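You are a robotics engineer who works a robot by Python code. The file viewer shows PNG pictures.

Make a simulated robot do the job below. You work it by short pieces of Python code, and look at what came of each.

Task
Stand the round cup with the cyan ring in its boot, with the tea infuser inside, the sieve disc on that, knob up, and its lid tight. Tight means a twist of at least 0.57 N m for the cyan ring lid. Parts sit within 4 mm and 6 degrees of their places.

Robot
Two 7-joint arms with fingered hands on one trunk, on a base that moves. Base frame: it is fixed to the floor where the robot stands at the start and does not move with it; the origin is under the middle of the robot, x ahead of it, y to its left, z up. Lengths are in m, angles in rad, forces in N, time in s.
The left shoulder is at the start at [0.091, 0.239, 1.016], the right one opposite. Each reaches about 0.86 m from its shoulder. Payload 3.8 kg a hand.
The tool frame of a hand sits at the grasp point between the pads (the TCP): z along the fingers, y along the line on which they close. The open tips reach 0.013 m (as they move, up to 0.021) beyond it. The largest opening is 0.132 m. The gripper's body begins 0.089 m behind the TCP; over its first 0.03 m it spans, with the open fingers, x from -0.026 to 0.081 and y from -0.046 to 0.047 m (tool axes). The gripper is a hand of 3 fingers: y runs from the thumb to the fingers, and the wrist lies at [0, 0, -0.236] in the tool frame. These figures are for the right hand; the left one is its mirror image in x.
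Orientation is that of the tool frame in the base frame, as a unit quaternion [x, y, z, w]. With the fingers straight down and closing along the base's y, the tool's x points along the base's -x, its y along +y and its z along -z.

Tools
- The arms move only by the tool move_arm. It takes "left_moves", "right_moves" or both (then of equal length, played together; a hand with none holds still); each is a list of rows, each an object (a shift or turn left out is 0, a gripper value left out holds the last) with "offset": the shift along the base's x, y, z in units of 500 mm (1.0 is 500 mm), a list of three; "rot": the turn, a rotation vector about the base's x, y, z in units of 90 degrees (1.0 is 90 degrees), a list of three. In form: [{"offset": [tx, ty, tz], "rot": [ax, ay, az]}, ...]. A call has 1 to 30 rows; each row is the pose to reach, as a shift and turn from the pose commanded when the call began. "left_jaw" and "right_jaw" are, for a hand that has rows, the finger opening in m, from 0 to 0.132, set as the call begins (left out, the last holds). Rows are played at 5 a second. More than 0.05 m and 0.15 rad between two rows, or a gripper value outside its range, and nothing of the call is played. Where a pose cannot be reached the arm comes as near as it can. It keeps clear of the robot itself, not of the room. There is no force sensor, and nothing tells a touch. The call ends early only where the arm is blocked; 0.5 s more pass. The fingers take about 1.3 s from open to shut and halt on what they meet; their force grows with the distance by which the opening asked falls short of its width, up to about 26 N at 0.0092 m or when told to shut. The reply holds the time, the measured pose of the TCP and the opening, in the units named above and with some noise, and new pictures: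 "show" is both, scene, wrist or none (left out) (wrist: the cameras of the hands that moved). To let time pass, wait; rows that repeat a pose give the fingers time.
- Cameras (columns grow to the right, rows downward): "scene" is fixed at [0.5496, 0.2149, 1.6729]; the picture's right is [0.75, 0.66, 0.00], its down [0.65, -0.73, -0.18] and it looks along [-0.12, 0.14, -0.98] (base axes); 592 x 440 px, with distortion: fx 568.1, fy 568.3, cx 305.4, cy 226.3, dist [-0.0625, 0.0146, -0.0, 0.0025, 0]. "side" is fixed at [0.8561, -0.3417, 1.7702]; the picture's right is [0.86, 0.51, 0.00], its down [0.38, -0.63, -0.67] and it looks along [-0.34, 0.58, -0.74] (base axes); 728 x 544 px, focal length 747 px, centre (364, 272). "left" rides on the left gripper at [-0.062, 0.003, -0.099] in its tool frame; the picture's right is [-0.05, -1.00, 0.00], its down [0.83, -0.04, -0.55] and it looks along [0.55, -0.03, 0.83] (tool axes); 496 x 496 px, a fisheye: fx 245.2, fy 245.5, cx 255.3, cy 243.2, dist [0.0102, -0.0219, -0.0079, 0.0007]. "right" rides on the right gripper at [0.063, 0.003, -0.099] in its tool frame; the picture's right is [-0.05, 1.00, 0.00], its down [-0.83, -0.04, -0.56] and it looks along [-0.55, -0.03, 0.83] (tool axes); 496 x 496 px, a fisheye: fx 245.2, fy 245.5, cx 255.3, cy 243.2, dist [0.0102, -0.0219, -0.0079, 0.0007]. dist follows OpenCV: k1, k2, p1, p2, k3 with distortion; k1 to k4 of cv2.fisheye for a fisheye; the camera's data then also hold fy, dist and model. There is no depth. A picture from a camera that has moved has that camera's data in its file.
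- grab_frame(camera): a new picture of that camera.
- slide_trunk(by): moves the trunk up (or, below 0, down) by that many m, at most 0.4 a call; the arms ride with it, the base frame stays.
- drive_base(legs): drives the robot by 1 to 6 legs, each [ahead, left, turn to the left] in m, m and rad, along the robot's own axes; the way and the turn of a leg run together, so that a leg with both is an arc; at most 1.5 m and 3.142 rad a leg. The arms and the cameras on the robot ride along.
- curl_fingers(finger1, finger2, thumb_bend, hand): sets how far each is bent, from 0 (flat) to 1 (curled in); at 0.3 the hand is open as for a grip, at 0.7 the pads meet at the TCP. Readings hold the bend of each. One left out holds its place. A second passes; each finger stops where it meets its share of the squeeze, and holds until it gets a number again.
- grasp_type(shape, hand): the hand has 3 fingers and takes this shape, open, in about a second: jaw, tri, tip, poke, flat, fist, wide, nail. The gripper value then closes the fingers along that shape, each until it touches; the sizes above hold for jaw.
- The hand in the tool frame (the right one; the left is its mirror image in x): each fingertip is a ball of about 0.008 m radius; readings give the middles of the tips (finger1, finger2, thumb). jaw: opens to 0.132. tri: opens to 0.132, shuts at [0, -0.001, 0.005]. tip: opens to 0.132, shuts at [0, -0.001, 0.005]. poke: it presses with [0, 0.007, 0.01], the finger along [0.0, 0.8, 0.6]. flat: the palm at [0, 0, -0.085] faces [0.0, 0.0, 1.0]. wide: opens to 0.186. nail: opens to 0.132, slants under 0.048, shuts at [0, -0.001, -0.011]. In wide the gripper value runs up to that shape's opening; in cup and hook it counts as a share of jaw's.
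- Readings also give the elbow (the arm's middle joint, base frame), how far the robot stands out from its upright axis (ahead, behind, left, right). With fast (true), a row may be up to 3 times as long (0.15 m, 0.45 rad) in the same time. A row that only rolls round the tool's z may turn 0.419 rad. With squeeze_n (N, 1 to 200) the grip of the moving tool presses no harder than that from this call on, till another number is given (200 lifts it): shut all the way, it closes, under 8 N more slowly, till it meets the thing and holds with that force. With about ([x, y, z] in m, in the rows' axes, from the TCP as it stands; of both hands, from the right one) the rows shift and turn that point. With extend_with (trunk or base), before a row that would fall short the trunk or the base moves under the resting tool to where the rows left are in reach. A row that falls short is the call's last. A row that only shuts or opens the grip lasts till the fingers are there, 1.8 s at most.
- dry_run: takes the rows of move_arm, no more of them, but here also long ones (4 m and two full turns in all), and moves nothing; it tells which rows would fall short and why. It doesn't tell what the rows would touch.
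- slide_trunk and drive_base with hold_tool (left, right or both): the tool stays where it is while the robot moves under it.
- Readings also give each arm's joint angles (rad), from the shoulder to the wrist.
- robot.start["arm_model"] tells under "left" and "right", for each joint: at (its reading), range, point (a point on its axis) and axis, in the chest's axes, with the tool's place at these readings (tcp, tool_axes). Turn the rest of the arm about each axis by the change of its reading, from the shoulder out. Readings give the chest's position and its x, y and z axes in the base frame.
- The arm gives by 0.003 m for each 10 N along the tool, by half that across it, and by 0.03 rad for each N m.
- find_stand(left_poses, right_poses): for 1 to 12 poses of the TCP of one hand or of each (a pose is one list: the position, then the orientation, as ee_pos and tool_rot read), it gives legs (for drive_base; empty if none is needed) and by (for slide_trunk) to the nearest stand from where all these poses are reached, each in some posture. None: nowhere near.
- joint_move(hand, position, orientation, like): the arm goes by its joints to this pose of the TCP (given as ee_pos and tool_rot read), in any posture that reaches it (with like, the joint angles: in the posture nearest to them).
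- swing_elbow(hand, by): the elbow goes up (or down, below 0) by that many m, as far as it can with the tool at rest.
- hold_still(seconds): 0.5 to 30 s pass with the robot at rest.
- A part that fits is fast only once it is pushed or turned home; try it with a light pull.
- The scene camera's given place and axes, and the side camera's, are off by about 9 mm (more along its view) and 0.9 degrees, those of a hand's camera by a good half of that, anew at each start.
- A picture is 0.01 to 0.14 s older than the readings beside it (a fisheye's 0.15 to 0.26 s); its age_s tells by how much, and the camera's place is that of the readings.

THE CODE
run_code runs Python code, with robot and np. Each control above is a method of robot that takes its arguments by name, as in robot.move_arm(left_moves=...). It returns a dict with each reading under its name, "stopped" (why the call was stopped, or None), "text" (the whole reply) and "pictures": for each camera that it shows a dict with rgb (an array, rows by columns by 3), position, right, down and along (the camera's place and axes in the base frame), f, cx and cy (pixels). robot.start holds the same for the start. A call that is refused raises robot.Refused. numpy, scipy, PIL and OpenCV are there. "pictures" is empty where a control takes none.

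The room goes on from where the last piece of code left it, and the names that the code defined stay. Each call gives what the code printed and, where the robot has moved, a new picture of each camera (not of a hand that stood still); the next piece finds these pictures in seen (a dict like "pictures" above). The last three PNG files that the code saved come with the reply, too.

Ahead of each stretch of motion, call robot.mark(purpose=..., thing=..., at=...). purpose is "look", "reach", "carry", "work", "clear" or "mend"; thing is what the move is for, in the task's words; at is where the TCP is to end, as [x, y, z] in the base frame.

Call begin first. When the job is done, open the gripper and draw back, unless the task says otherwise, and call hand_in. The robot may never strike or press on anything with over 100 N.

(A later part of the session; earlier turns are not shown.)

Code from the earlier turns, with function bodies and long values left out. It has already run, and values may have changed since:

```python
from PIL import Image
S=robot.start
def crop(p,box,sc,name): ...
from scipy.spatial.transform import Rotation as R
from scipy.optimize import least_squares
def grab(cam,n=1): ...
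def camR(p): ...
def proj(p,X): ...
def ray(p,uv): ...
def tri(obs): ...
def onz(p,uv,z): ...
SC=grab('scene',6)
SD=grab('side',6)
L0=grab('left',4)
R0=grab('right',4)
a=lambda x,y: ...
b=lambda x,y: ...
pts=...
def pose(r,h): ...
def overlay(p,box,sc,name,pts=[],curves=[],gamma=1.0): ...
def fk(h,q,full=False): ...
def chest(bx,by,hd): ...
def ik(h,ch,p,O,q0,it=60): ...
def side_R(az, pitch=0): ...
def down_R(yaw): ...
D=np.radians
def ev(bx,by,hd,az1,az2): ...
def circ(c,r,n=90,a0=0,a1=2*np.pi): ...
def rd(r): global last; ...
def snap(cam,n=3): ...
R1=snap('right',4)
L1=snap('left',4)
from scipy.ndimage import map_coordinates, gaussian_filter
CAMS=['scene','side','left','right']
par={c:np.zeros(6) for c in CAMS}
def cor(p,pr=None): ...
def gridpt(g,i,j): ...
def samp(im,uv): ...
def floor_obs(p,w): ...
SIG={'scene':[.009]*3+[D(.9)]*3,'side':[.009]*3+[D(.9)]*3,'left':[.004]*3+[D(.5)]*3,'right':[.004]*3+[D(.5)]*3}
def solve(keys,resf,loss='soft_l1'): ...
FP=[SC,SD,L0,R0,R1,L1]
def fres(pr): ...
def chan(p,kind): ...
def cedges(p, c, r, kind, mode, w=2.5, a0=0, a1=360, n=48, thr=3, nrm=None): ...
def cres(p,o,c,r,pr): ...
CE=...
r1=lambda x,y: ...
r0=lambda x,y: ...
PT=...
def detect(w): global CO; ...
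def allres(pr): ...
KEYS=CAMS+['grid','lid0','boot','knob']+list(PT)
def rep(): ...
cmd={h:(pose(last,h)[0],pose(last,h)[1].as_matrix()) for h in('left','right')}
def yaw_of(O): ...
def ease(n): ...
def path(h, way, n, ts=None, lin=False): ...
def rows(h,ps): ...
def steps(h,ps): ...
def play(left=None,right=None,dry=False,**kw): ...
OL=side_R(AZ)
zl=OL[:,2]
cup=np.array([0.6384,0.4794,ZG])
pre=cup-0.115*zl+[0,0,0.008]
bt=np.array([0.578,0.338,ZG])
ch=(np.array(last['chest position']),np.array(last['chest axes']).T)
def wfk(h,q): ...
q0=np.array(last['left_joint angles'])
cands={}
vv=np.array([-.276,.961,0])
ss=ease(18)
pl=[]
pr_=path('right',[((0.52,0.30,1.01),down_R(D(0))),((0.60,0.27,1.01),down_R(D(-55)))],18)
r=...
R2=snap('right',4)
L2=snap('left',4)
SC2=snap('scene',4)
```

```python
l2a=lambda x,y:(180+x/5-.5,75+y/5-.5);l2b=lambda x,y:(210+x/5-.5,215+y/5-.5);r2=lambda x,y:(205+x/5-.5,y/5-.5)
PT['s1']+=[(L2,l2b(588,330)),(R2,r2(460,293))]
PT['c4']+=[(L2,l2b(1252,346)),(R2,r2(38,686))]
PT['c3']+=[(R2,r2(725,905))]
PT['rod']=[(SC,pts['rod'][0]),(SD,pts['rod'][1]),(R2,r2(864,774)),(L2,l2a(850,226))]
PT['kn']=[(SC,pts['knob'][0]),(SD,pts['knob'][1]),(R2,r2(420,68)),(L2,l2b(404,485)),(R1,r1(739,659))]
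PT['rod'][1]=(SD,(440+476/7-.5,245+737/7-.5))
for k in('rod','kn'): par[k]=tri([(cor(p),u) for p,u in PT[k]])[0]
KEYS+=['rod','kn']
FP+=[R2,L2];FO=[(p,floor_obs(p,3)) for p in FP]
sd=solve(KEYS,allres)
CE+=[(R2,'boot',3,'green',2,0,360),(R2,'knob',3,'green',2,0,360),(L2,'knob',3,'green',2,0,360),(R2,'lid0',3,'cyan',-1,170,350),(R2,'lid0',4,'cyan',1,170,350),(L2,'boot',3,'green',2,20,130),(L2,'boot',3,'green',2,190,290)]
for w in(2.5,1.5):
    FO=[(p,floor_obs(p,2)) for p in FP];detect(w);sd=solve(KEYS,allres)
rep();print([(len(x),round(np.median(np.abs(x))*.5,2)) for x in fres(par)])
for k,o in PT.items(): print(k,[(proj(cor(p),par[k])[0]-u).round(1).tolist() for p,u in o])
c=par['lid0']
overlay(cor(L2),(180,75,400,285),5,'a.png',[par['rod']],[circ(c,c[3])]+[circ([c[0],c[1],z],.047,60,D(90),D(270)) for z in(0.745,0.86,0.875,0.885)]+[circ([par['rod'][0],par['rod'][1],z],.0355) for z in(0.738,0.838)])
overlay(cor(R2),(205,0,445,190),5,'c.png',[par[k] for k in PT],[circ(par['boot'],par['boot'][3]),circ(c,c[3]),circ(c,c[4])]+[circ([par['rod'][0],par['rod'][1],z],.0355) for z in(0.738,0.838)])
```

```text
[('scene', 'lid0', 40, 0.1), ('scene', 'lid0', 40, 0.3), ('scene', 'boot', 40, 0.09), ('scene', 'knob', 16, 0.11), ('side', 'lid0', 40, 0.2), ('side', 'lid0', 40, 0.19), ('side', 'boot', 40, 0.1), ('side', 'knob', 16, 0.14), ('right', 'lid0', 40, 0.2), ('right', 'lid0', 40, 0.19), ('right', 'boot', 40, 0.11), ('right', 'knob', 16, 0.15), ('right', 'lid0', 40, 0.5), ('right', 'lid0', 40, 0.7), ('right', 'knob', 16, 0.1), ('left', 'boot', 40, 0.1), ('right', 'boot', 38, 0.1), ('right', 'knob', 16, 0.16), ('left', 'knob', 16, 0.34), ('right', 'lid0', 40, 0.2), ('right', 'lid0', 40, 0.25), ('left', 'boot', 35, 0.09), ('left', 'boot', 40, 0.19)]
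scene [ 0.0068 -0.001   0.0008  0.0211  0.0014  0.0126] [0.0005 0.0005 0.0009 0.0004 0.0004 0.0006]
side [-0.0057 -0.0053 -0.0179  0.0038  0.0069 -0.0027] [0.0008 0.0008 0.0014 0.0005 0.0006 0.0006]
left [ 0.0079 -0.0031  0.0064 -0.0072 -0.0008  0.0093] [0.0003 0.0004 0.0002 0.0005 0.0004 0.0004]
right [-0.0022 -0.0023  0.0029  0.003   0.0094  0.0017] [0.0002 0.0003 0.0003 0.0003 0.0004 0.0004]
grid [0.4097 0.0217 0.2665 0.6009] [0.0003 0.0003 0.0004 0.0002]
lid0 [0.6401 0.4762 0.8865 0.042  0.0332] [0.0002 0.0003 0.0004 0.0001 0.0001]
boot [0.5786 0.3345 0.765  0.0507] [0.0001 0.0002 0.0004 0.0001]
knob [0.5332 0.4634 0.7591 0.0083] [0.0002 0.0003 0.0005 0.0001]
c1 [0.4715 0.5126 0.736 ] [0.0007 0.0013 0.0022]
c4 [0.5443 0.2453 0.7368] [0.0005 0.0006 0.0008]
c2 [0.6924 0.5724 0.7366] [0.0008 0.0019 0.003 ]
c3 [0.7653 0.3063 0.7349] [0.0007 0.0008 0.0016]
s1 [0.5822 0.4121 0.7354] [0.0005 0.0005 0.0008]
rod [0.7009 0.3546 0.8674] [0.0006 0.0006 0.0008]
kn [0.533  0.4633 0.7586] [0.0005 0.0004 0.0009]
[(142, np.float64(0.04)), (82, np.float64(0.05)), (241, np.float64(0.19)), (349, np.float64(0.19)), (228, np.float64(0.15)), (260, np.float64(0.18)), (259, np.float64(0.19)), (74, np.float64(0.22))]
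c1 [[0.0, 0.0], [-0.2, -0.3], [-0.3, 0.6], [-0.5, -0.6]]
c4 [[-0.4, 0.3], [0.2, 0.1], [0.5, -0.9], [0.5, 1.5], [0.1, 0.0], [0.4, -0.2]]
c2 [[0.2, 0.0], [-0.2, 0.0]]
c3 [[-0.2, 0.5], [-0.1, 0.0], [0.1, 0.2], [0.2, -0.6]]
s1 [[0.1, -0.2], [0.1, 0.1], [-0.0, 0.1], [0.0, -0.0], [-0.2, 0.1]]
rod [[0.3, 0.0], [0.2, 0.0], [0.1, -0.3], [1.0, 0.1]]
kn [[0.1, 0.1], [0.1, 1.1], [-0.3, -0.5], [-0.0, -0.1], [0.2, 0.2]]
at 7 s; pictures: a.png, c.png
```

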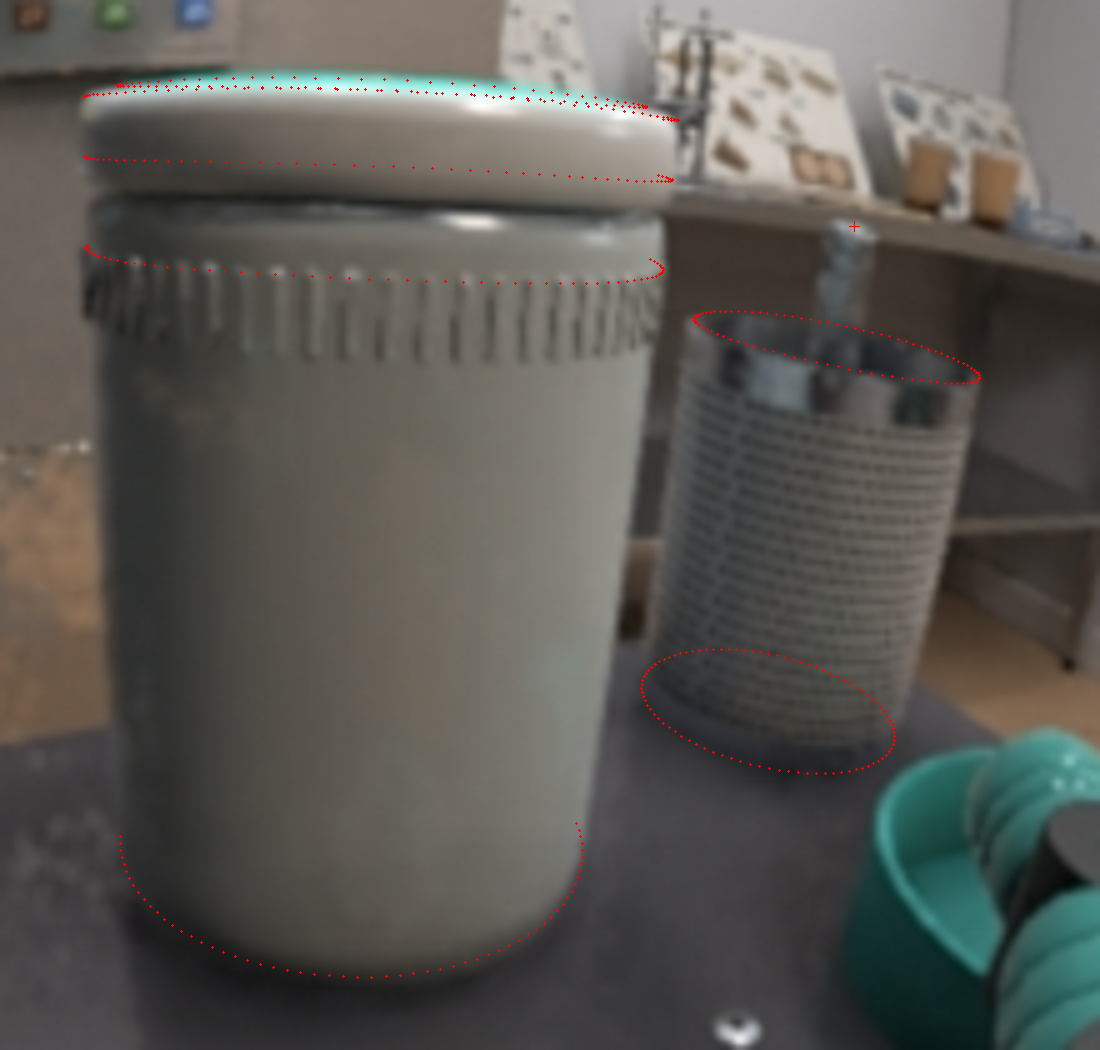

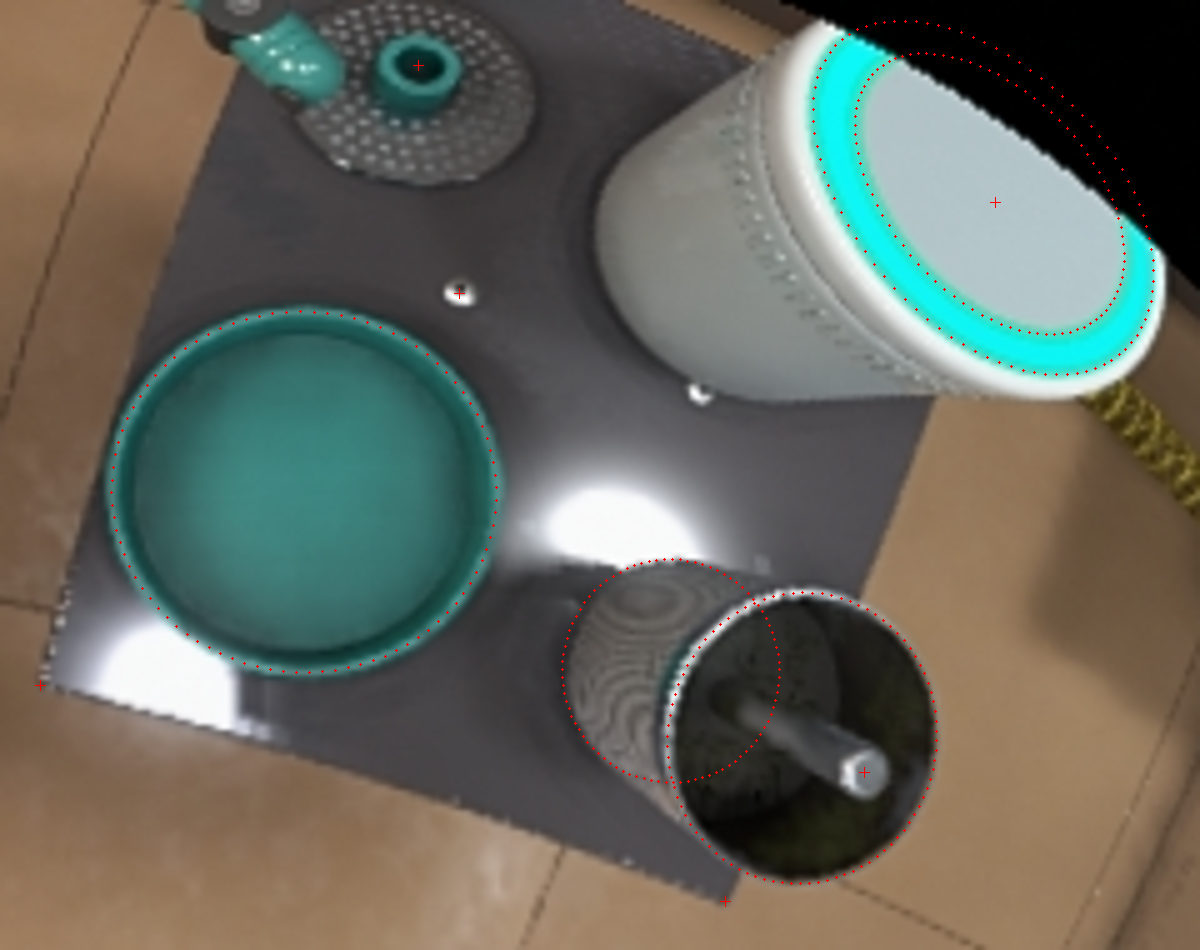

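```python
def sph(p,X,r=0.008,n=24):
    d=X-p['position'];d/=np.linalg.norm(d);e1=np.cross(d,[0.3,0.2,1]);e1/=np.linalg.norm(e1);e2=np.cross(d,e1);a=np.linspace(0,2*np.pi,n,endpoint=False)
    return X+r*(np.cos(a)[:,None]*e1+np.sin(a)[:,None]*e2)
def tips(r,h):
    t,o=pose(r,h);return t+o.apply(r[h+'_fingertips'])
q=cor(L2);overlay(q,(40,170,450,310),3,'a.png',[],[sph(q,X) for X in tips(last,'left')])
q=cor(R2);overlay(q,(60,0,450,300),3,'b.png',[],[sph(q,X) for X in np.r_[tips(last,'right'),tips(last,'left')]])
q=cor(SC2);overlay(q,(280,110,480,350),5,'c.png',[],[sph(q,X) for X in np.r_[tips(last,'right'),tips(last,'left')]])
print(last['left_fingertips'],last['right_fingertips'])
```

```text
[[-0.0117, 0.0734, 0.0052], [0.0122, 0.0741, 0.0054], [-0.0002, -0.0755, 0.0044]] [[0.0121, 0.074, 0.005], [-0.0113, 0.0736, 0.0045], [0.0, -0.0747, 0.0039]]
at 7 s; pictures: a.png, b.png, c.png
```

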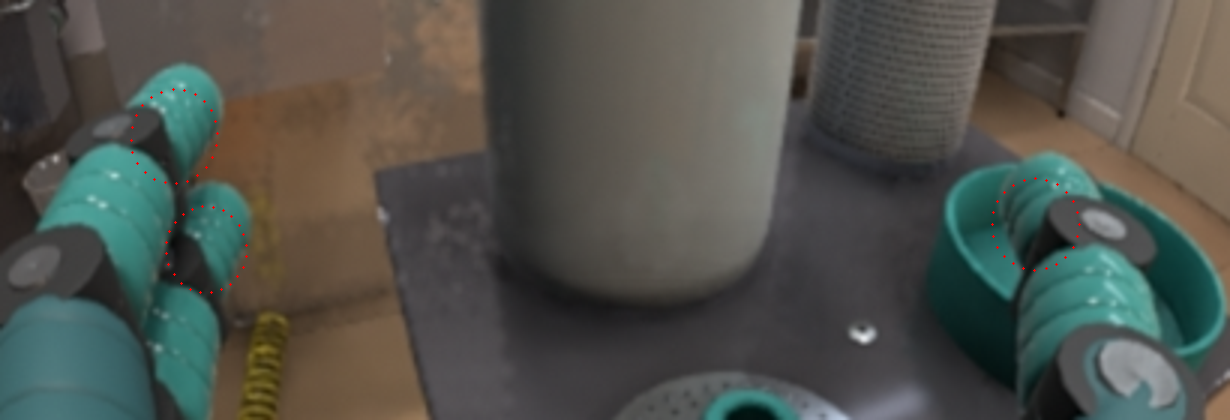

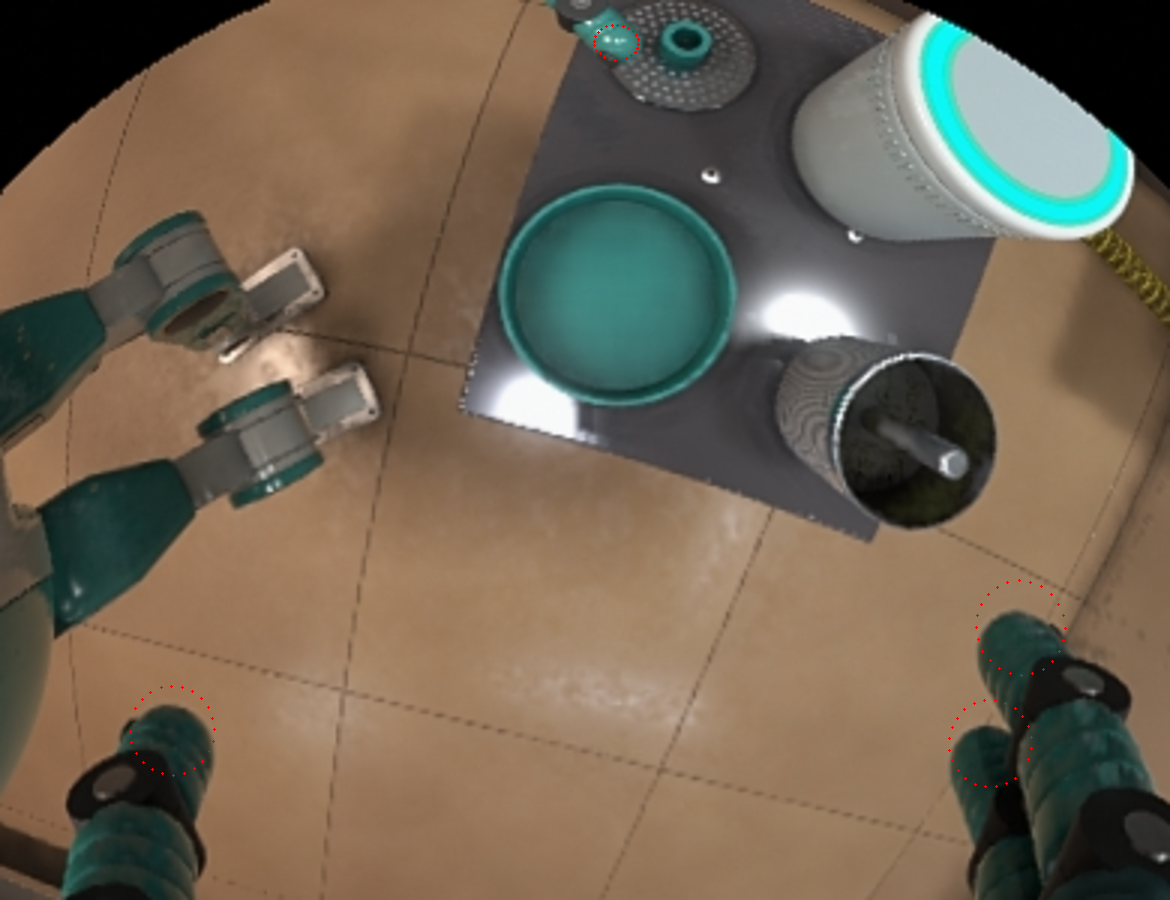

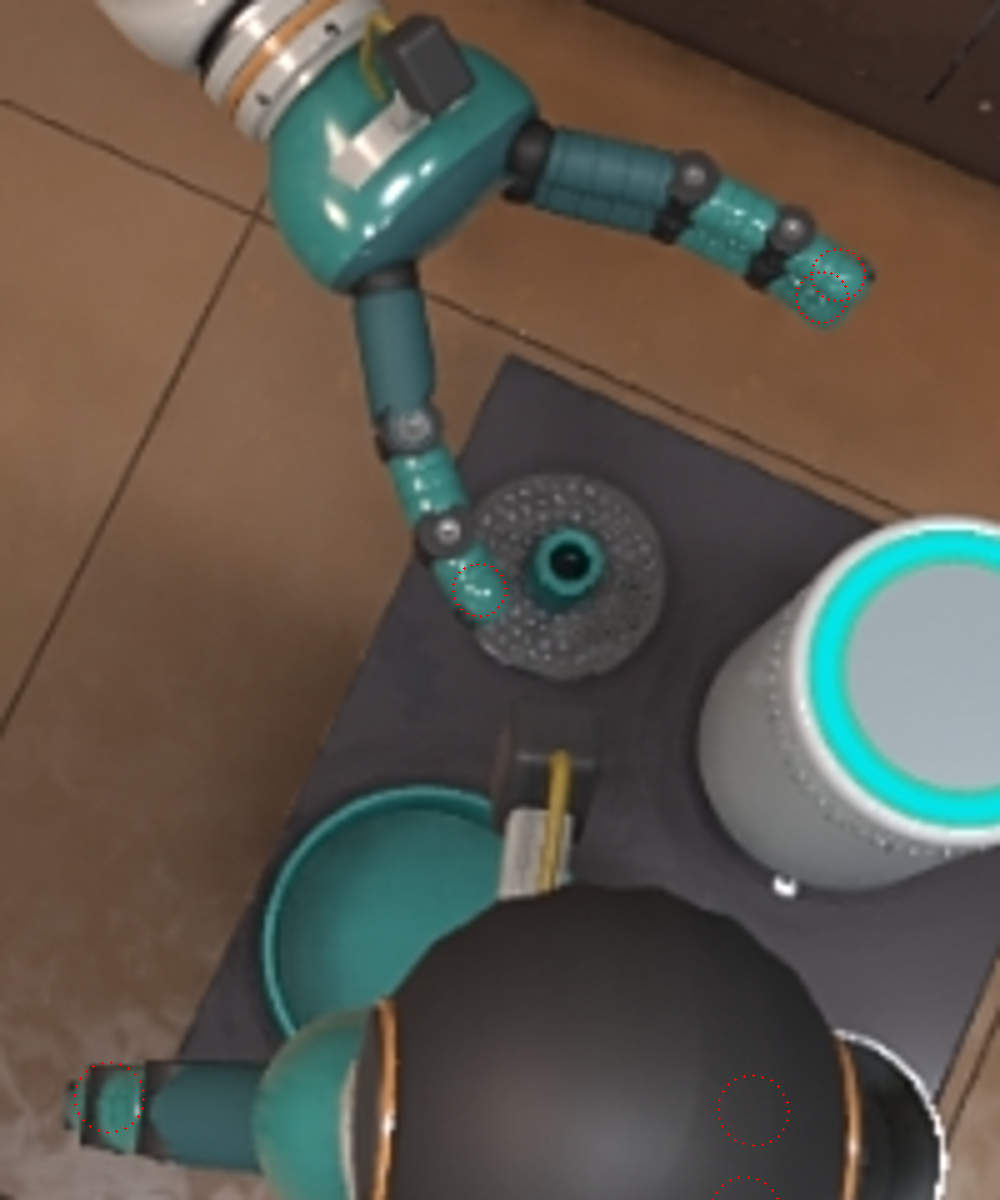

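```python
CT={'left':np.array([-0.062,0.003,-0.099]),'right':np.array([0.063,0.003,-0.099])}
# camera-in-tool from the start data
CIT={}
for h in('left','right'):
    t,o=pose(S,h);p=S['pictures'][h];CIT[h]=(o.inv().apply(p['position']-t),camR(p)@o.as_matrix());print(h,CIT[h][0].round(4),CIT[h][1].round(4))
for h,p in(('left',L2),('right',R2)):
    t,o=pose(last,h);print(h,o.inv().apply(p['position']-t).round(4),(camR(p)@o.as_matrix()).round(4))
print(R1['position']-R.from_quat([-0.457,0.889,0,0]).apply(CT['right']),L1['position']-R.from_quat([-0.458,0.889,0,0]).apply(CT['left']))
for i in range(4):
    p=robot.grab_frame(camera='left')['pictures']['left'];print(p['position'],p['along'])
crop(R2,(70,190,150,300),8,'a.png');crop(R2,(360,190,450,300),8,'b.png')
im=np.hstack([L2['rgb'][180:290,50:140],L2['rgb'][200:310,360:450]]);Image.fromarray(im).resize((180*8,110*8),Image.BICUBIC).save('c.png')
```

```text
left [-0.0633  0.0024 -0.1   ] [[-5.270e-02 -9.986e-01  2.000e-04]
 [ 8.303e-01 -4.390e-02 -5.555e-01]
 [ 5.548e-01 -2.910e-02  8.315e-01]]
right [ 0.0629  0.004  -0.0997] [[-0.0521  0.9986 -0.    ]
 [-0.8317 -0.0434 -0.5535]
 [-0.5527 -0.0288  0.8329]]
left [-0.0635  0.0036 -0.0985] [[-5.180e-02 -9.987e-01 -6.000e-04]
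 [ 8.310e-01 -4.280e-02 -5.547e-01]
 [ 5.539e-01 -2.930e-02  8.321e-01]]
right [ 0.061   0.0045 -0.0986] [[-0.0532  0.9986  0.0021]
 [-0.8307 -0.0431 -0.5551]
 [-0.5542 -0.0313  0.8318]]
[0.41060283 0.35538706 1.0051    ] [0.07645129 0.57117468 1.0068    ]
[0.4282 0.5149 0.8828] [ 0.8195 -0.142  -0.5552]
[0.4282 0.5149 0.8828] [ 0.8195 -0.142  -0.5552]
[0.4282 0.5149 0.8828] [ 0.8195 -0.142  -0.5552]
[0.4282 0.5149 0.8828] [ 0.8195 -0.142  -0.5552]
at 7 s; pictures: a.png, b.png, c.png
```

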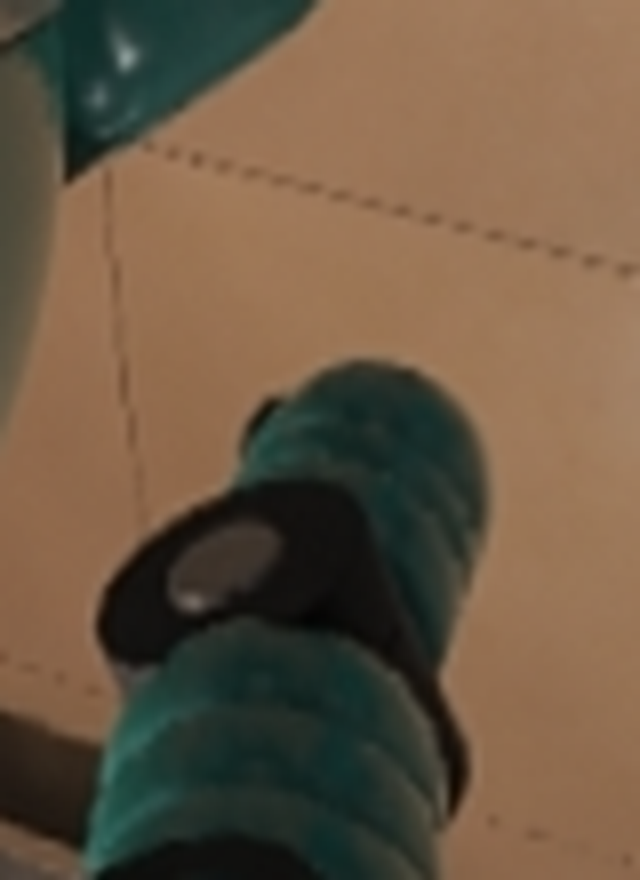

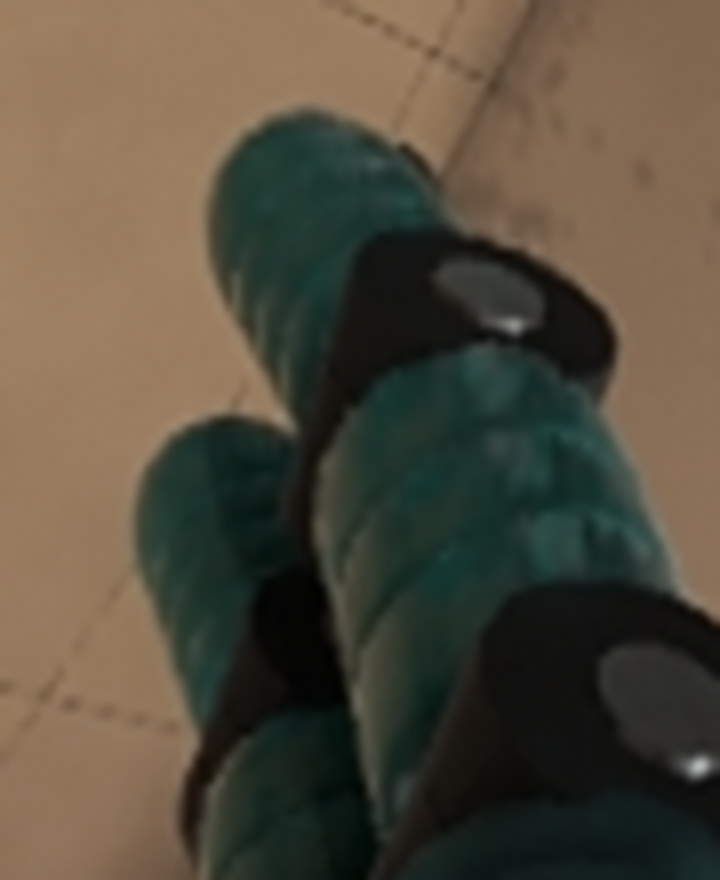

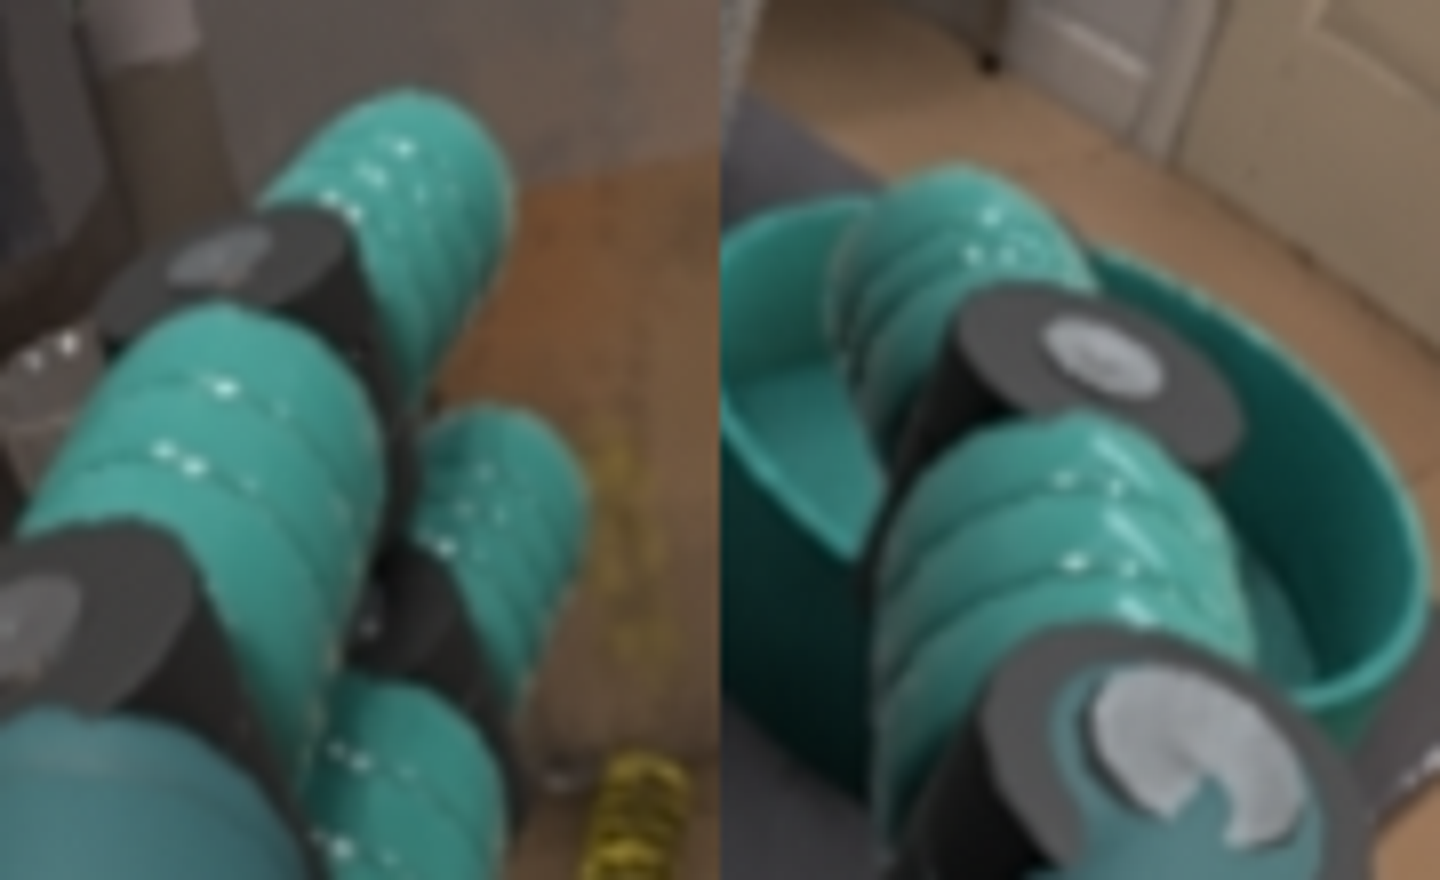

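```python
TIP0={'right':np.array([[0.012,0.074,0.005],[-0.012,0.074,0.005],[0,-0.075,0.004]]),'left':np.array([[-0.012,0.074,0.005],[0.012,0.074,0.005],[0,-0.075,0.004]])}
def orth(M):
    U,_,Vt=np.linalg.svd(M);return U@Vt
CM={'right':orth(np.array([[-0.0526,0.9986,0.0003],[-0.8308,-0.0436,-0.5549],[-0.5541,-0.0294,0.8319]]))}
CM['left']=orth(np.array([[-0.0526,-0.9986,0.0],[0.8306,-0.0436,-0.5552],[0.5544,-0.0292,0.8317]]))
CT={'left':np.array([-0.0625,0.0033,-0.0992]),'right':np.array([0.0625,0.0033,-0.0992])}
def tcp_of(p):
    h=p['cam'];O=camR(p).T@CM[h];return p['position']-O@CT[h],O
def toolcam(p):
    q=dict(p);h=p['cam'];q['position']=CT[h];q['right'],q['down'],q['along']=CM[h];return q
def sil(p,c,angs,r0=8,r1=22):
    im=chan(p,'cyan');s=np.arange(r0,r1,.1);out=[]
    for a_ in D(np.array(angs,float)):
        d=np.array([np.cos(a_),-np.sin(a_)]);pt=np.array(c)+s[:,None]*d
        pr=gaussian_filter(map_coordinates(im,[pt[:,1],pt[:,0]],order=1),4,mode='nearest');i=(pr[:-10]-pr[10:]).argmax();out.append(pt[i+5])
    return np.array(out)
TS=[(R0,2,sil(R0,(117,249),range(-10,121,10))),(R0,0,sil(R0,(400,218),range(70,191,10))),(R0,1,sil(R0,(389,254),range(90,191,10))),
    (L0,2,sil(L0,(388,236),range(70,191,10))),(L0,0,sil(L0,(100,205),range(-10,111,10))),(L0,1,sil(L0,(110,244),range(-10,91,10)))]
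par['tipoff']=np.array([0,0,0.008])
def tres(pr):
    out=[]
    for p,i,uv in TS:
        q=cor(toolcam(p),pr);X=TIP0[p['cam']][i].copy();X[1]+=np.sign(X[1])*pr['tipoff'][0];X[2]+=pr['tipoff'][1]
        out.append((np.linalg.norm(np.cross(ray(q,uv),X-q['position']),axis=1)-pr['tipoff'][2])/0.0003)
    return out
bak=dict(par)
print('now',[x.mean().round(1) for x in tres(par)])
for h in('left','right'):
    def f(x):
        pr=dict(par);pr[h]=np.r_[x,par[h][3:]];return np.concatenate([t for t,(p,_,_) in zip(tres(pr),TS) if p['cam']==h])
    s=least_squares(f,par[h][:3],x_scale=.001);print(h,'tips',s.x.round(4),'BA',par[h][:3].round(4),np.std(s.fun).round(2))
cost=lambda:sum((2*(np.sqrt(1+x**2)-1)).sum() for x in allres(par))
print('cost',cost())
sd=solve(KEYS+['tipoff'],lambda pr:allres(pr)+[3*x for x in tres(pr)]);print('cost',cost());rep();print(par['tipoff'],[x.round(1) for x in tres(par)])
print([(len(x),round(np.median(np.abs(x))*.5,2)) for x in fres(par)])
```

```text
now [np.float64(-8.1), np.float64(-7.3), np.float64(-1.5), np.float64(2.9), np.float64(6.6), np.float64(7.5)]
left tips [ 0.006  -0.001   0.0075] BA [ 0.0079 -0.0031  0.0064] 0.98
right tips [-0.0005 -0.0062  0.0028] BA [-0.0022 -0.0023  0.0029] 4.43
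cost 564.7200812105747
cost 720.4431234777217
[('scene', 'lid0', 40, 0.1), ('scene', 'lid0', 40, 0.29), ('scene', 'boot', 40, 0.13), ('scene', 'knob', 16, 0.11), ('side', 'lid0', 40, 0.21), ('side', 'lid0', 40, 0.18), ('side', 'boot', 40, 0.11), ('side', 'knob', 16, 0.19), ('right', 'lid0', 40, 0.31), ('right', 'lid0', 40, 0.19), ('right', 'boot', 40, 0.17), ('right', 'knob', 16, 0.25), ('right', 'lid0', 40, 0.61), ('right', 'lid0', 40, 0.87), ('right', 'knob', 16, 0.34), ('left', 'boot', 40, 0.3), ('right', 'boot', 38, 0.24), ('right', 'knob', 16, 0.24), ('left', 'knob', 16, 0.52), ('right', 'lid0', 40, 0.17), ('right', 'lid0', 40, 0.27), ('left', 'boot', 35, 0.16), ('left', 'boot', 40, 0.14)]
scene [ 0.0064 -0.0016  0.0006  0.0208  0.0016  0.0103] [0.0005 0.0005 0.0007 0.0004 0.0005 0.0006]
side [-0.0047 -0.0015 -0.0202  0.0057  0.0057 -0.0051] [0.0008 0.0007 0.0012 0.0005 0.0006 0.0006]
left [ 0.0057  0.0009  0.0072 -0.0039  0.0011  0.0081] [0.0001 0.0001 0.0001 0.0003 0.0003 0.0003]
right [-0.0014 -0.0049  0.0043  0.0012  0.0102 -0.0015] [0.0001 0.0001 0.0001 0.0003 0.0003 0.0003]
grid [0.4104 0.0209 0.2688 0.6007] [0.0003 0.0003 0.0004 0.0002]
lid0 [0.6397 0.4778 0.8835 0.0422 0.0333] [0.0001 0.0002 0.0002 0.0001 0.0001]
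boot [0.5784 0.3353 0.7612 0.0511] [0.0001 0.0001 0.0002 0.    ]
knob [0.5325 0.4649 0.7552 0.0083] [0.0002 0.0001 0.0002 0.0001]
c1 [0.4704 0.5139 0.7325] [0.0007 0.0012 0.002 ]
c4 [0.5441 0.2459 0.7332] [0.0005 0.0005 0.0007]
c2 [0.6921 0.5744 0.7336] [0.0008 0.0019 0.003 ]
c3 [0.7659 0.3078 0.7312] [0.0007 0.0008 0.0016]
s1 [0.582  0.4133 0.7315] [0.0005 0.0004 0.0007]
rod [0.7011 0.356  0.8643] [0.0006 0.0005 0.0007]
kn [0.5325 0.4649 0.7544] [0.0006 0.0004 0.0008]
[-0.00150091 -0.00128234  0.00689334] [array([ 0.4, -0. , -0.3,  0.2,  0.4,  0.4,  1. ,  1.3,  1.5,  2.6,  2.8,
        3.9,  4.4,  4.8]), array([-1. , -1.1, -0.8, -0.6, -0.7, -0.7, -0.7, -0.8, -0.5, -0.6, -0.2,
        0.3,  1. ]), array([-2.3, -0.5, -0.7, -1. , -1.1, -1.2, 17.3, 14.7, 11.9,  9.8,  9.6]), array([ 2.8,  2.5,  0.7,  0.3, -0.6,  0.8,  0.6,  0. , -0.3,  0. , -0.9,
       -0.8,  0. ]), array([ 0. , -0. , -0.3, -0.2, -0.9, -1.7, -1.4, -2.4, -2.7, -2.5, -2.5,
       -1.5, -0.9]), array([-0.5, -0.2,  0.3,  0.5,  0.5,  1.3,  0.8,  0.9,  0.7,  0.3,  0.9])]
[(142, np.float64(0.06)), (82, np.float64(0.11)), (241, np.float64(0.13)), (349, np.float64(0.19)), (228, np.float64(0.34)), (260, np.float64(0.24)), (259, np.float64(0.23)), (74, np.float64(0.15))]
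at 7 s; pictures: none, as the robot has not moved
```

```python
for n,p in dict(L0=L0,L1=L1,L2=L2,R0=R0,R1=R1,R2=R2).items():
    p['id']=n;par[n]=np.zeros(6);SIG[n]=[.0007]*3+[.0012]*3
for c in CAMS: par[c+'K']=np.zeros(4);SIG[c+'K']=[1.,1.,1.,.003]
def cor(p,pr=None):
    pr=pr or par;d=pr[p['cam']].copy()
    if p.get('id') in pr: d=d+pr[p['id']]
    M=p.setdefault('M',camR(p));q=dict(p)
    q['position']=p['position']+d[:3]@M;M2=R.from_rotvec(d[3:]).as_matrix().T@M
    q['right'],q['down'],q['along']=M2;q.pop('M');q['Rm']=M2
    k=pr[p['cam']+'K'];q['f']=p['f']+k[0];q['fy']=p.get('fy',p['f'])+k[0];q['cx']=p['cx']+k[1];q['cy']=p['cy']+k[2]
    if 'dist' in p: q['dist']=np.array(p['dist'])+np.eye(len(p['dist']))[0]*k[3]
    return q
def camR(p):
    if 'Rm' in p: return p['Rm']
    return orth(np.array([p['right'],p['down'],p['along']],float))
def toolcam(p):
    q=dict(p);h=p['cam'];q['position']=CT[h];q['right'],q['down'],q['along']=CM[h];q.pop('id',0);q['M']=CM[h];return q
TS[2]=(R0,1,TS[2][2][:6])
CE=[c for c in CE if not(c[0] is R0 and c[1]=='lid0')]
KEYS2=KEYS+['tipoff','L0','L1','L2','R0','R1','R2']+[c+'K' for c in CAMS]
detect(1.5);FO=[(p,floor_obs(p,2)) for p in FP]
sd=solve(KEYS2,lambda pr:allres(pr)+[x for x in tres(pr)]);print('cost',cost())
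for k in KEYS2: print(k,par[k].round(4),sd[k].round(4))
print([(len(x),round(np.median(np.abs(x))*.5,2)) for x in fres(par)])
```

```text
cost 278.73607469943
scene [ 0.0065 -0.0024  0.0022  0.0213  0.0005  0.0091] [0.0009 0.0009 0.0023 0.0017 0.0014 0.0012]
side [-0.0038 -0.0041 -0.0171  0.0051  0.0042 -0.0056] [0.0014 0.0013 0.003  0.0016 0.0015 0.001 ]
left [ 0.0059  0.0003  0.0061 -0.0058  0.0028  0.0086] [0.0002 0.0005 0.0008 0.002  0.0024 0.001 ]
right [-0.0015 -0.0049  0.0034  0.0018  0.0114 -0.0051] [0.0002 0.0005 0.0008 0.0016 0.0019 0.0015]
grid [0.4084 0.0216 0.27   0.6006] [0.0009 0.0009 0.0011 0.0006]
lid0 [0.6376 0.4779 0.8849 0.042  0.0333] [0.0006 0.0006 0.0007 0.0001 0.0001]
boot [0.5767 0.336  0.7629 0.0507] [0.0006 0.0005 0.0007 0.0001]
knob [0.5306 0.4647 0.7578 0.0083] [0.0006 0.0006 0.0007 0.0001]
c1 [0.4687 0.5139 0.7344] [0.0009 0.0014 0.0023]
c4 [0.5426 0.2467 0.7347] [0.0008 0.0007 0.001 ]
c2 [0.6896 0.5744 0.7351] [0.001  0.002  0.0031]
c3 [0.7635 0.3084 0.7334] [0.001  0.001  0.0016]
s1 [0.5798 0.4136 0.7337] [0.0008 0.0007 0.001 ]
rod [0.699  0.3566 0.8651] [0.0009 0.0008 0.001 ]
kn [0.5304 0.4646 0.7573] [0.0008 0.0007 0.001 ]
tipoff [-0.0003 -0.001   0.0073] [0.0005 0.0009 0.0003]
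L0 [-0.0002  0.0004  0.0008  0.001   0.0007 -0.0005] [0.0005 0.0007 0.0008 0.0011 0.0011 0.001 ]
L1 [ 0.0003  0.0001 -0.0004 -0.0001  0.0013 -0.0025] [0.0007 0.0007 0.0007 0.0009 0.0012 0.0011]
L2 [ 0.0012 -0.0003  0.0002 -0.0005 -0.0006 -0.0005] [0.0006 0.0007 0.0005 0.0011 0.0013 0.001 ]
R0 [ 0.      0.0006  0.0005 -0.0022  0.      0.0035] [0.0006 0.0007 0.0006 0.0011 0.0009 0.0017]
R1 [ 0.0014  0.0013  0.0002 -0.      0.0008  0.0043] [0.0006 0.0008 0.0005 0.001  0.001  0.0017]
R2 [-0.0011  0.0001  0.0001  0.0006 -0.0008  0.0023] [0.0007 0.0006 0.0005 0.0011 0.001  0.0017]
sceneK [-6.700e-03 -7.290e-02  1.607e-01  1.000e-04] [0.7341 0.8414 0.926  0.0028]
sideK [ 0.2022  0.0146 -0.1156 -0.    ] [0.9602 0.9299 0.9747 0.003 ]
leftK [ 2.252e-01  7.530e-01 -1.293e-01 -6.000e-04] [0.2356 0.5383 0.4368 0.001 ]
rightK [-1.992e-01  5.460e-02  3.671e-01  1.000e-04] [0.2188 0.3629 0.3021 0.0007]
[(141, np.float64(0.04)), (82, np.float64(0.06)), (241, np.float64(0.12)), (350, np.float64(0.09)), (230, np.float64(0.1)), (255, np.float64(0.13)), (260, np.float64(0.11)), (77, np.float64(0.1))]
at 7 s; pictures: none, as the robot has not moved
```

```python
def tcp_fit(p):
    h=p['cam'];q=cor(p);t=cor(toolcam(p));O=camR(q).T@camR(t);return q['position']-O@t['position'],O
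for p in(L2,R2):
    h=p['cam'];t,O=tcp_fit(p);print(h,(tcp_of(p)[0]-cmd[h][0]).round(4),(t-cmd[h][0]).round(4),R.from_matrix(O@cmd[h][1].T).as_rotvec().round(4))
# fold the steady offsets into my record of the commanded poses
for p in(L2,R2):
    h=p['cam'];cmd[h]=((tcp_fit(p)[0]*2+pose(last,h)[0])/3,cmd[h][1])
ZG=0.808
g=np.array([0.6376,0.4779,ZG])-0.008*zl
robot.mark(purpose='reach',thing='round cup with the cyan ring',at=g.tolist())
r=play(path('left',[(g,OL)],6),left_jaw=0.118)
L3=snap('left',2)
q=cor(L3);c=par['lid0']
overlay(q,(0,0,496,496),2,'a.png',[],[circ([c[0],c[1],z],.0465,60,D(90),D(270)) for z in(0.745,0.808,0.87)]+[sph(q,X) for X in tips(last,'left')])
```

```text
left [0.0015 0.0027 0.0002] [0.0016 0.0016 0.0004] [0.0022 0.0011 0.0026]
right [ 0.0013  0.002  -0.0004] [ 0.0004  0.0013 -0.0005] [-0.0012 -0.0006 -0.0017]
t 8.5 stopped None
  left [0.6296 0.4802 0.8058] [ 0.049  0.706 -0.047  0.705] gap 0.1156 q [ 1.28  0.78 -1.    1.66 -2.37 -0.08 -1.34]
  right [0.5998 0.2725 1.0104] [ 0.46   0.888 -0.002  0.   ] gap 0.132 q [ 2.5   1.35 -1.34  2.01  2.13 -1.75  1.6 ]
   err left [-0.1  1.2 -2.2] [0.0029 0.0012 0.0038]
   err right [-0.3  0.7  0.7] [-0.0035  0.0018  0.004 ]
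at 9 s; pictures: scene, left, side, a.png
```

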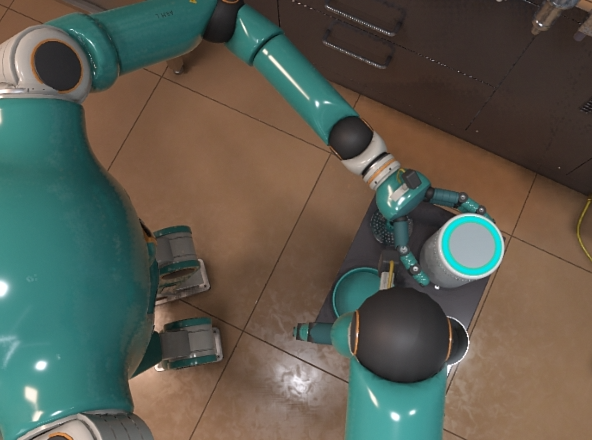

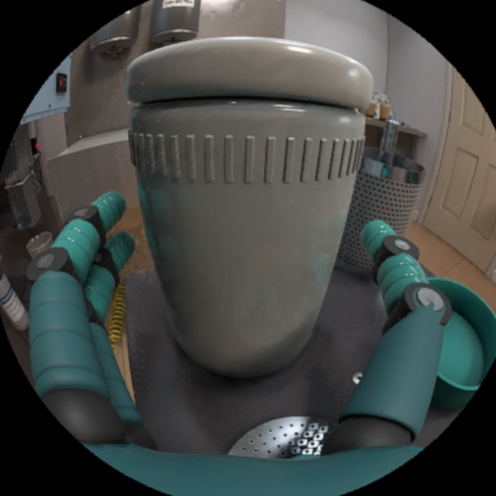

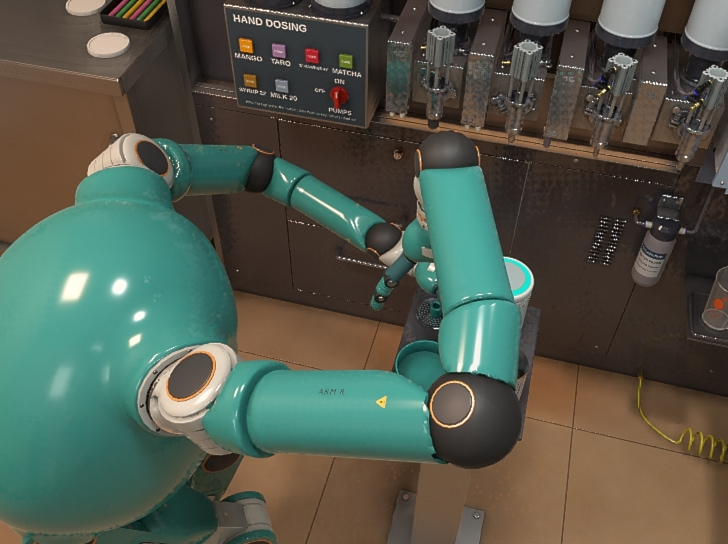

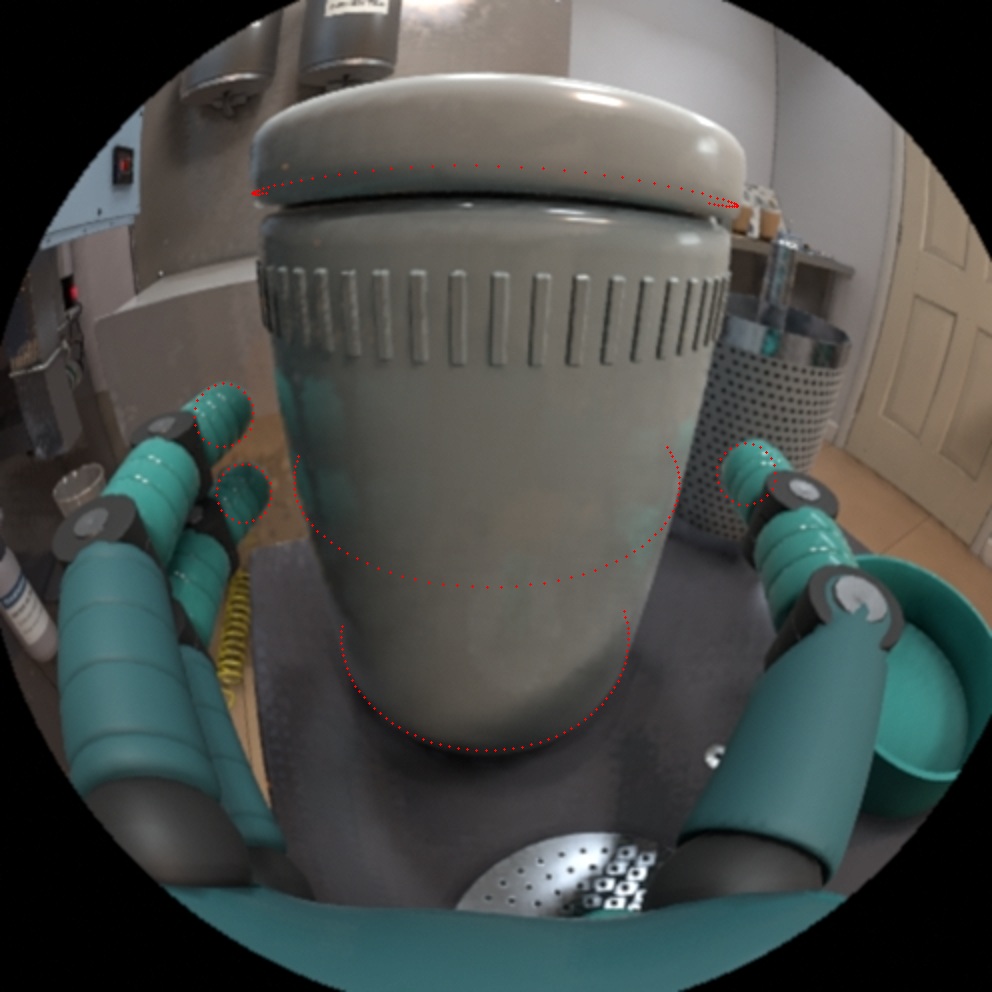

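```python
r=play([cmd['left']],left_jaw=0.0)
print(r['left_fingertips'],r['left_bend'])
L4=snap('left',2)
q=cor(L4)
overlay(q,(0,0,496,496),2,'a.png',[],[circ([c[0],c[1],z],.0465,60,D(90),D(270)) for z in(0.745,0.808,0.87)]+[sph(q,X) for X in tips(last,'left')])
```

```text
t 10.7 stopped None
  left [0.6295 0.4792 0.807 ] [ 0.05   0.706 -0.049  0.705] gap 0.0795 q [ 1.28  0.79 -1.    1.66 -2.37 -0.08 -1.34]
  right [0.5997 0.2725 1.0104] [ 0.46   0.888 -0.001  0.   ] gap 0.132 q [ 2.5   1.35 -1.34  2.01  2.13 -1.75  1.6 ]
   err left [-0.2  0.2 -1. ] [ 0.0015  0.0013 -0.0005]
   err right [-0.4  0.7  0.7] [-0.0018  0.0009  0.004 ]
[[-0.0116, 0.0477, 0.0058], [0.011, 0.0477, 0.0054], [-0.0001, -0.052, 0.0044]] [0.46, 0.46, 0.45]
at 11 s; pictures: scene, left, side, a.png
```

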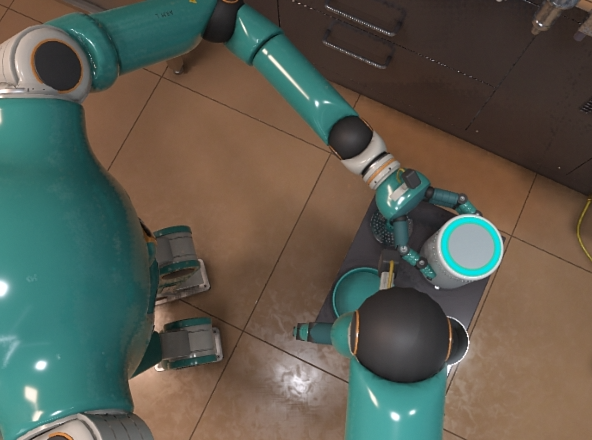

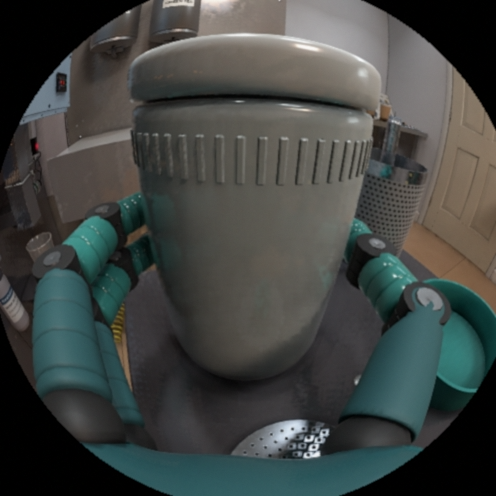

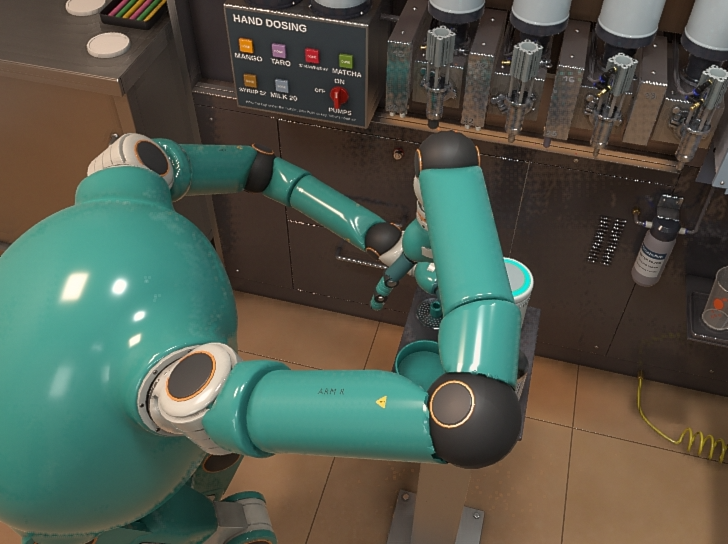

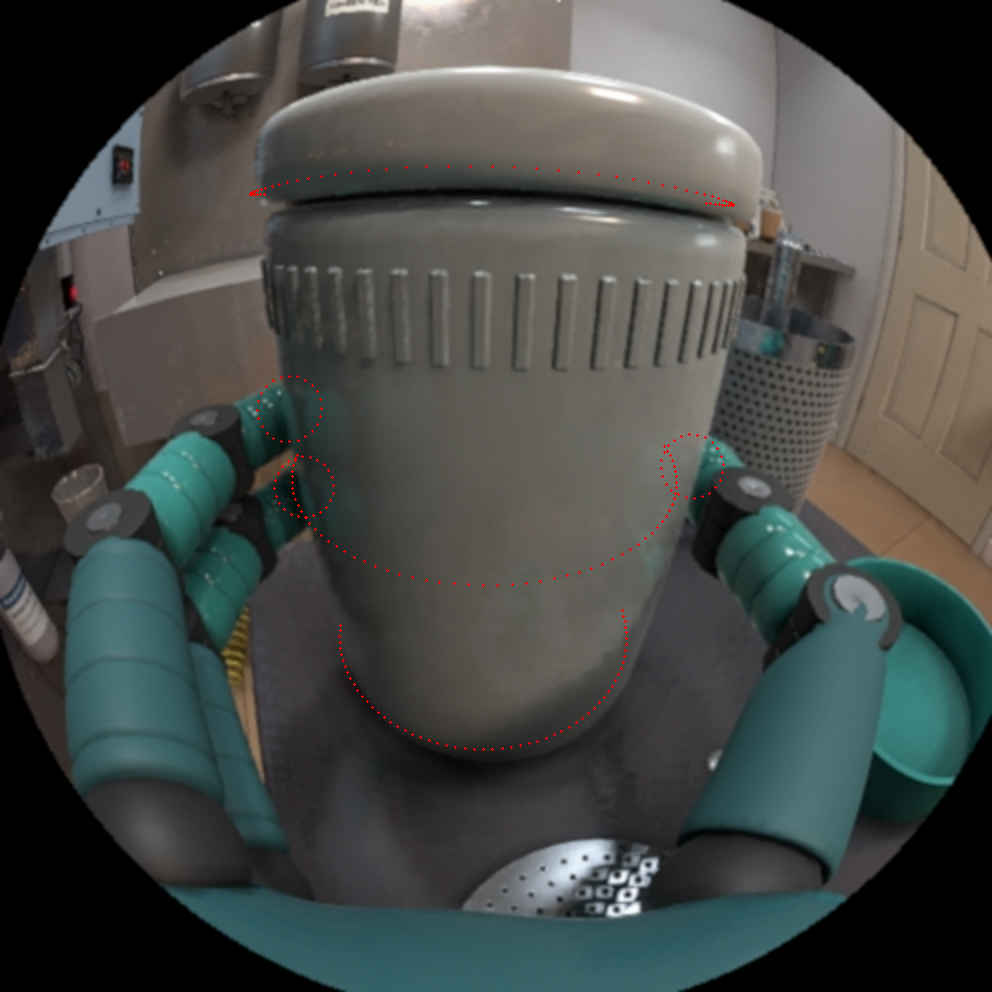

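```python
g=cmd['left'][0].copy()
cin=np.array([0,-0.002,0.006])
tb=np.array([0.5767,0.336,ZG])-OL@cin
robot.mark(purpose='carry',thing='round cup with the cyan ring',at=(tb+[0,0,.003]).tolist())
way=[(g+[-0.001,-0.001,0.028],OL),(g+[-0.018,-0.03,0.05],OL),(tb+[0.002,0.03,0.05],OL),(tb+[0,0,0.04],OL)]
ps=path('left',way,13,ts=[0,.2,.42,.8,1]);print(steps('left',ps))
r=play(ps);print(r['left_fingertips'])
L5=snap('left',3);R5=snap('right',3)
q=cor(L5);B=par['boot']
overlay(q,(0,0,496,496),3,'a.png',[],[circ(B,B[3])]+[circ([B[0],B[1],z],.0465,60,D(90),D(270)) for z in(0.785,0.848,0.91)])
overlay(cor(R5),(170,0,430,200),4,'b.png',[],[circ(B,B[3]),circ([B[0],B[1],0.925],.042)])
```

```text
(np.float64(0.026), 0.0)
t 13.7 stopped None
  left [0.5717 0.3386 0.847 ] [ 0.049  0.705 -0.051  0.706] gap 0.0795 q [ 0.8   0.45 -0.62  2.19 -2.58  0.5  -1.58]
  right [0.5999 0.2726 1.0106] [0.461 0.888 0.    0.001] gap 0.132 q [ 2.5   1.35 -1.34  2.01  2.13 -1.75  1.6 ]
   err left [ 0.7 -0.2 -1. ] [-0.0029 -0.0012 -0.0019]
   err right [-0.2  0.8  0.9] [-0.0009 -0.0018  0.0022]
[[-0.0116, 0.0477, 0.0058], [0.011, 0.0477, 0.0054], [-0.0001, -0.052, 0.0044]]
at 14 s; pictures: scene, left, side, a.png, b.png
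```

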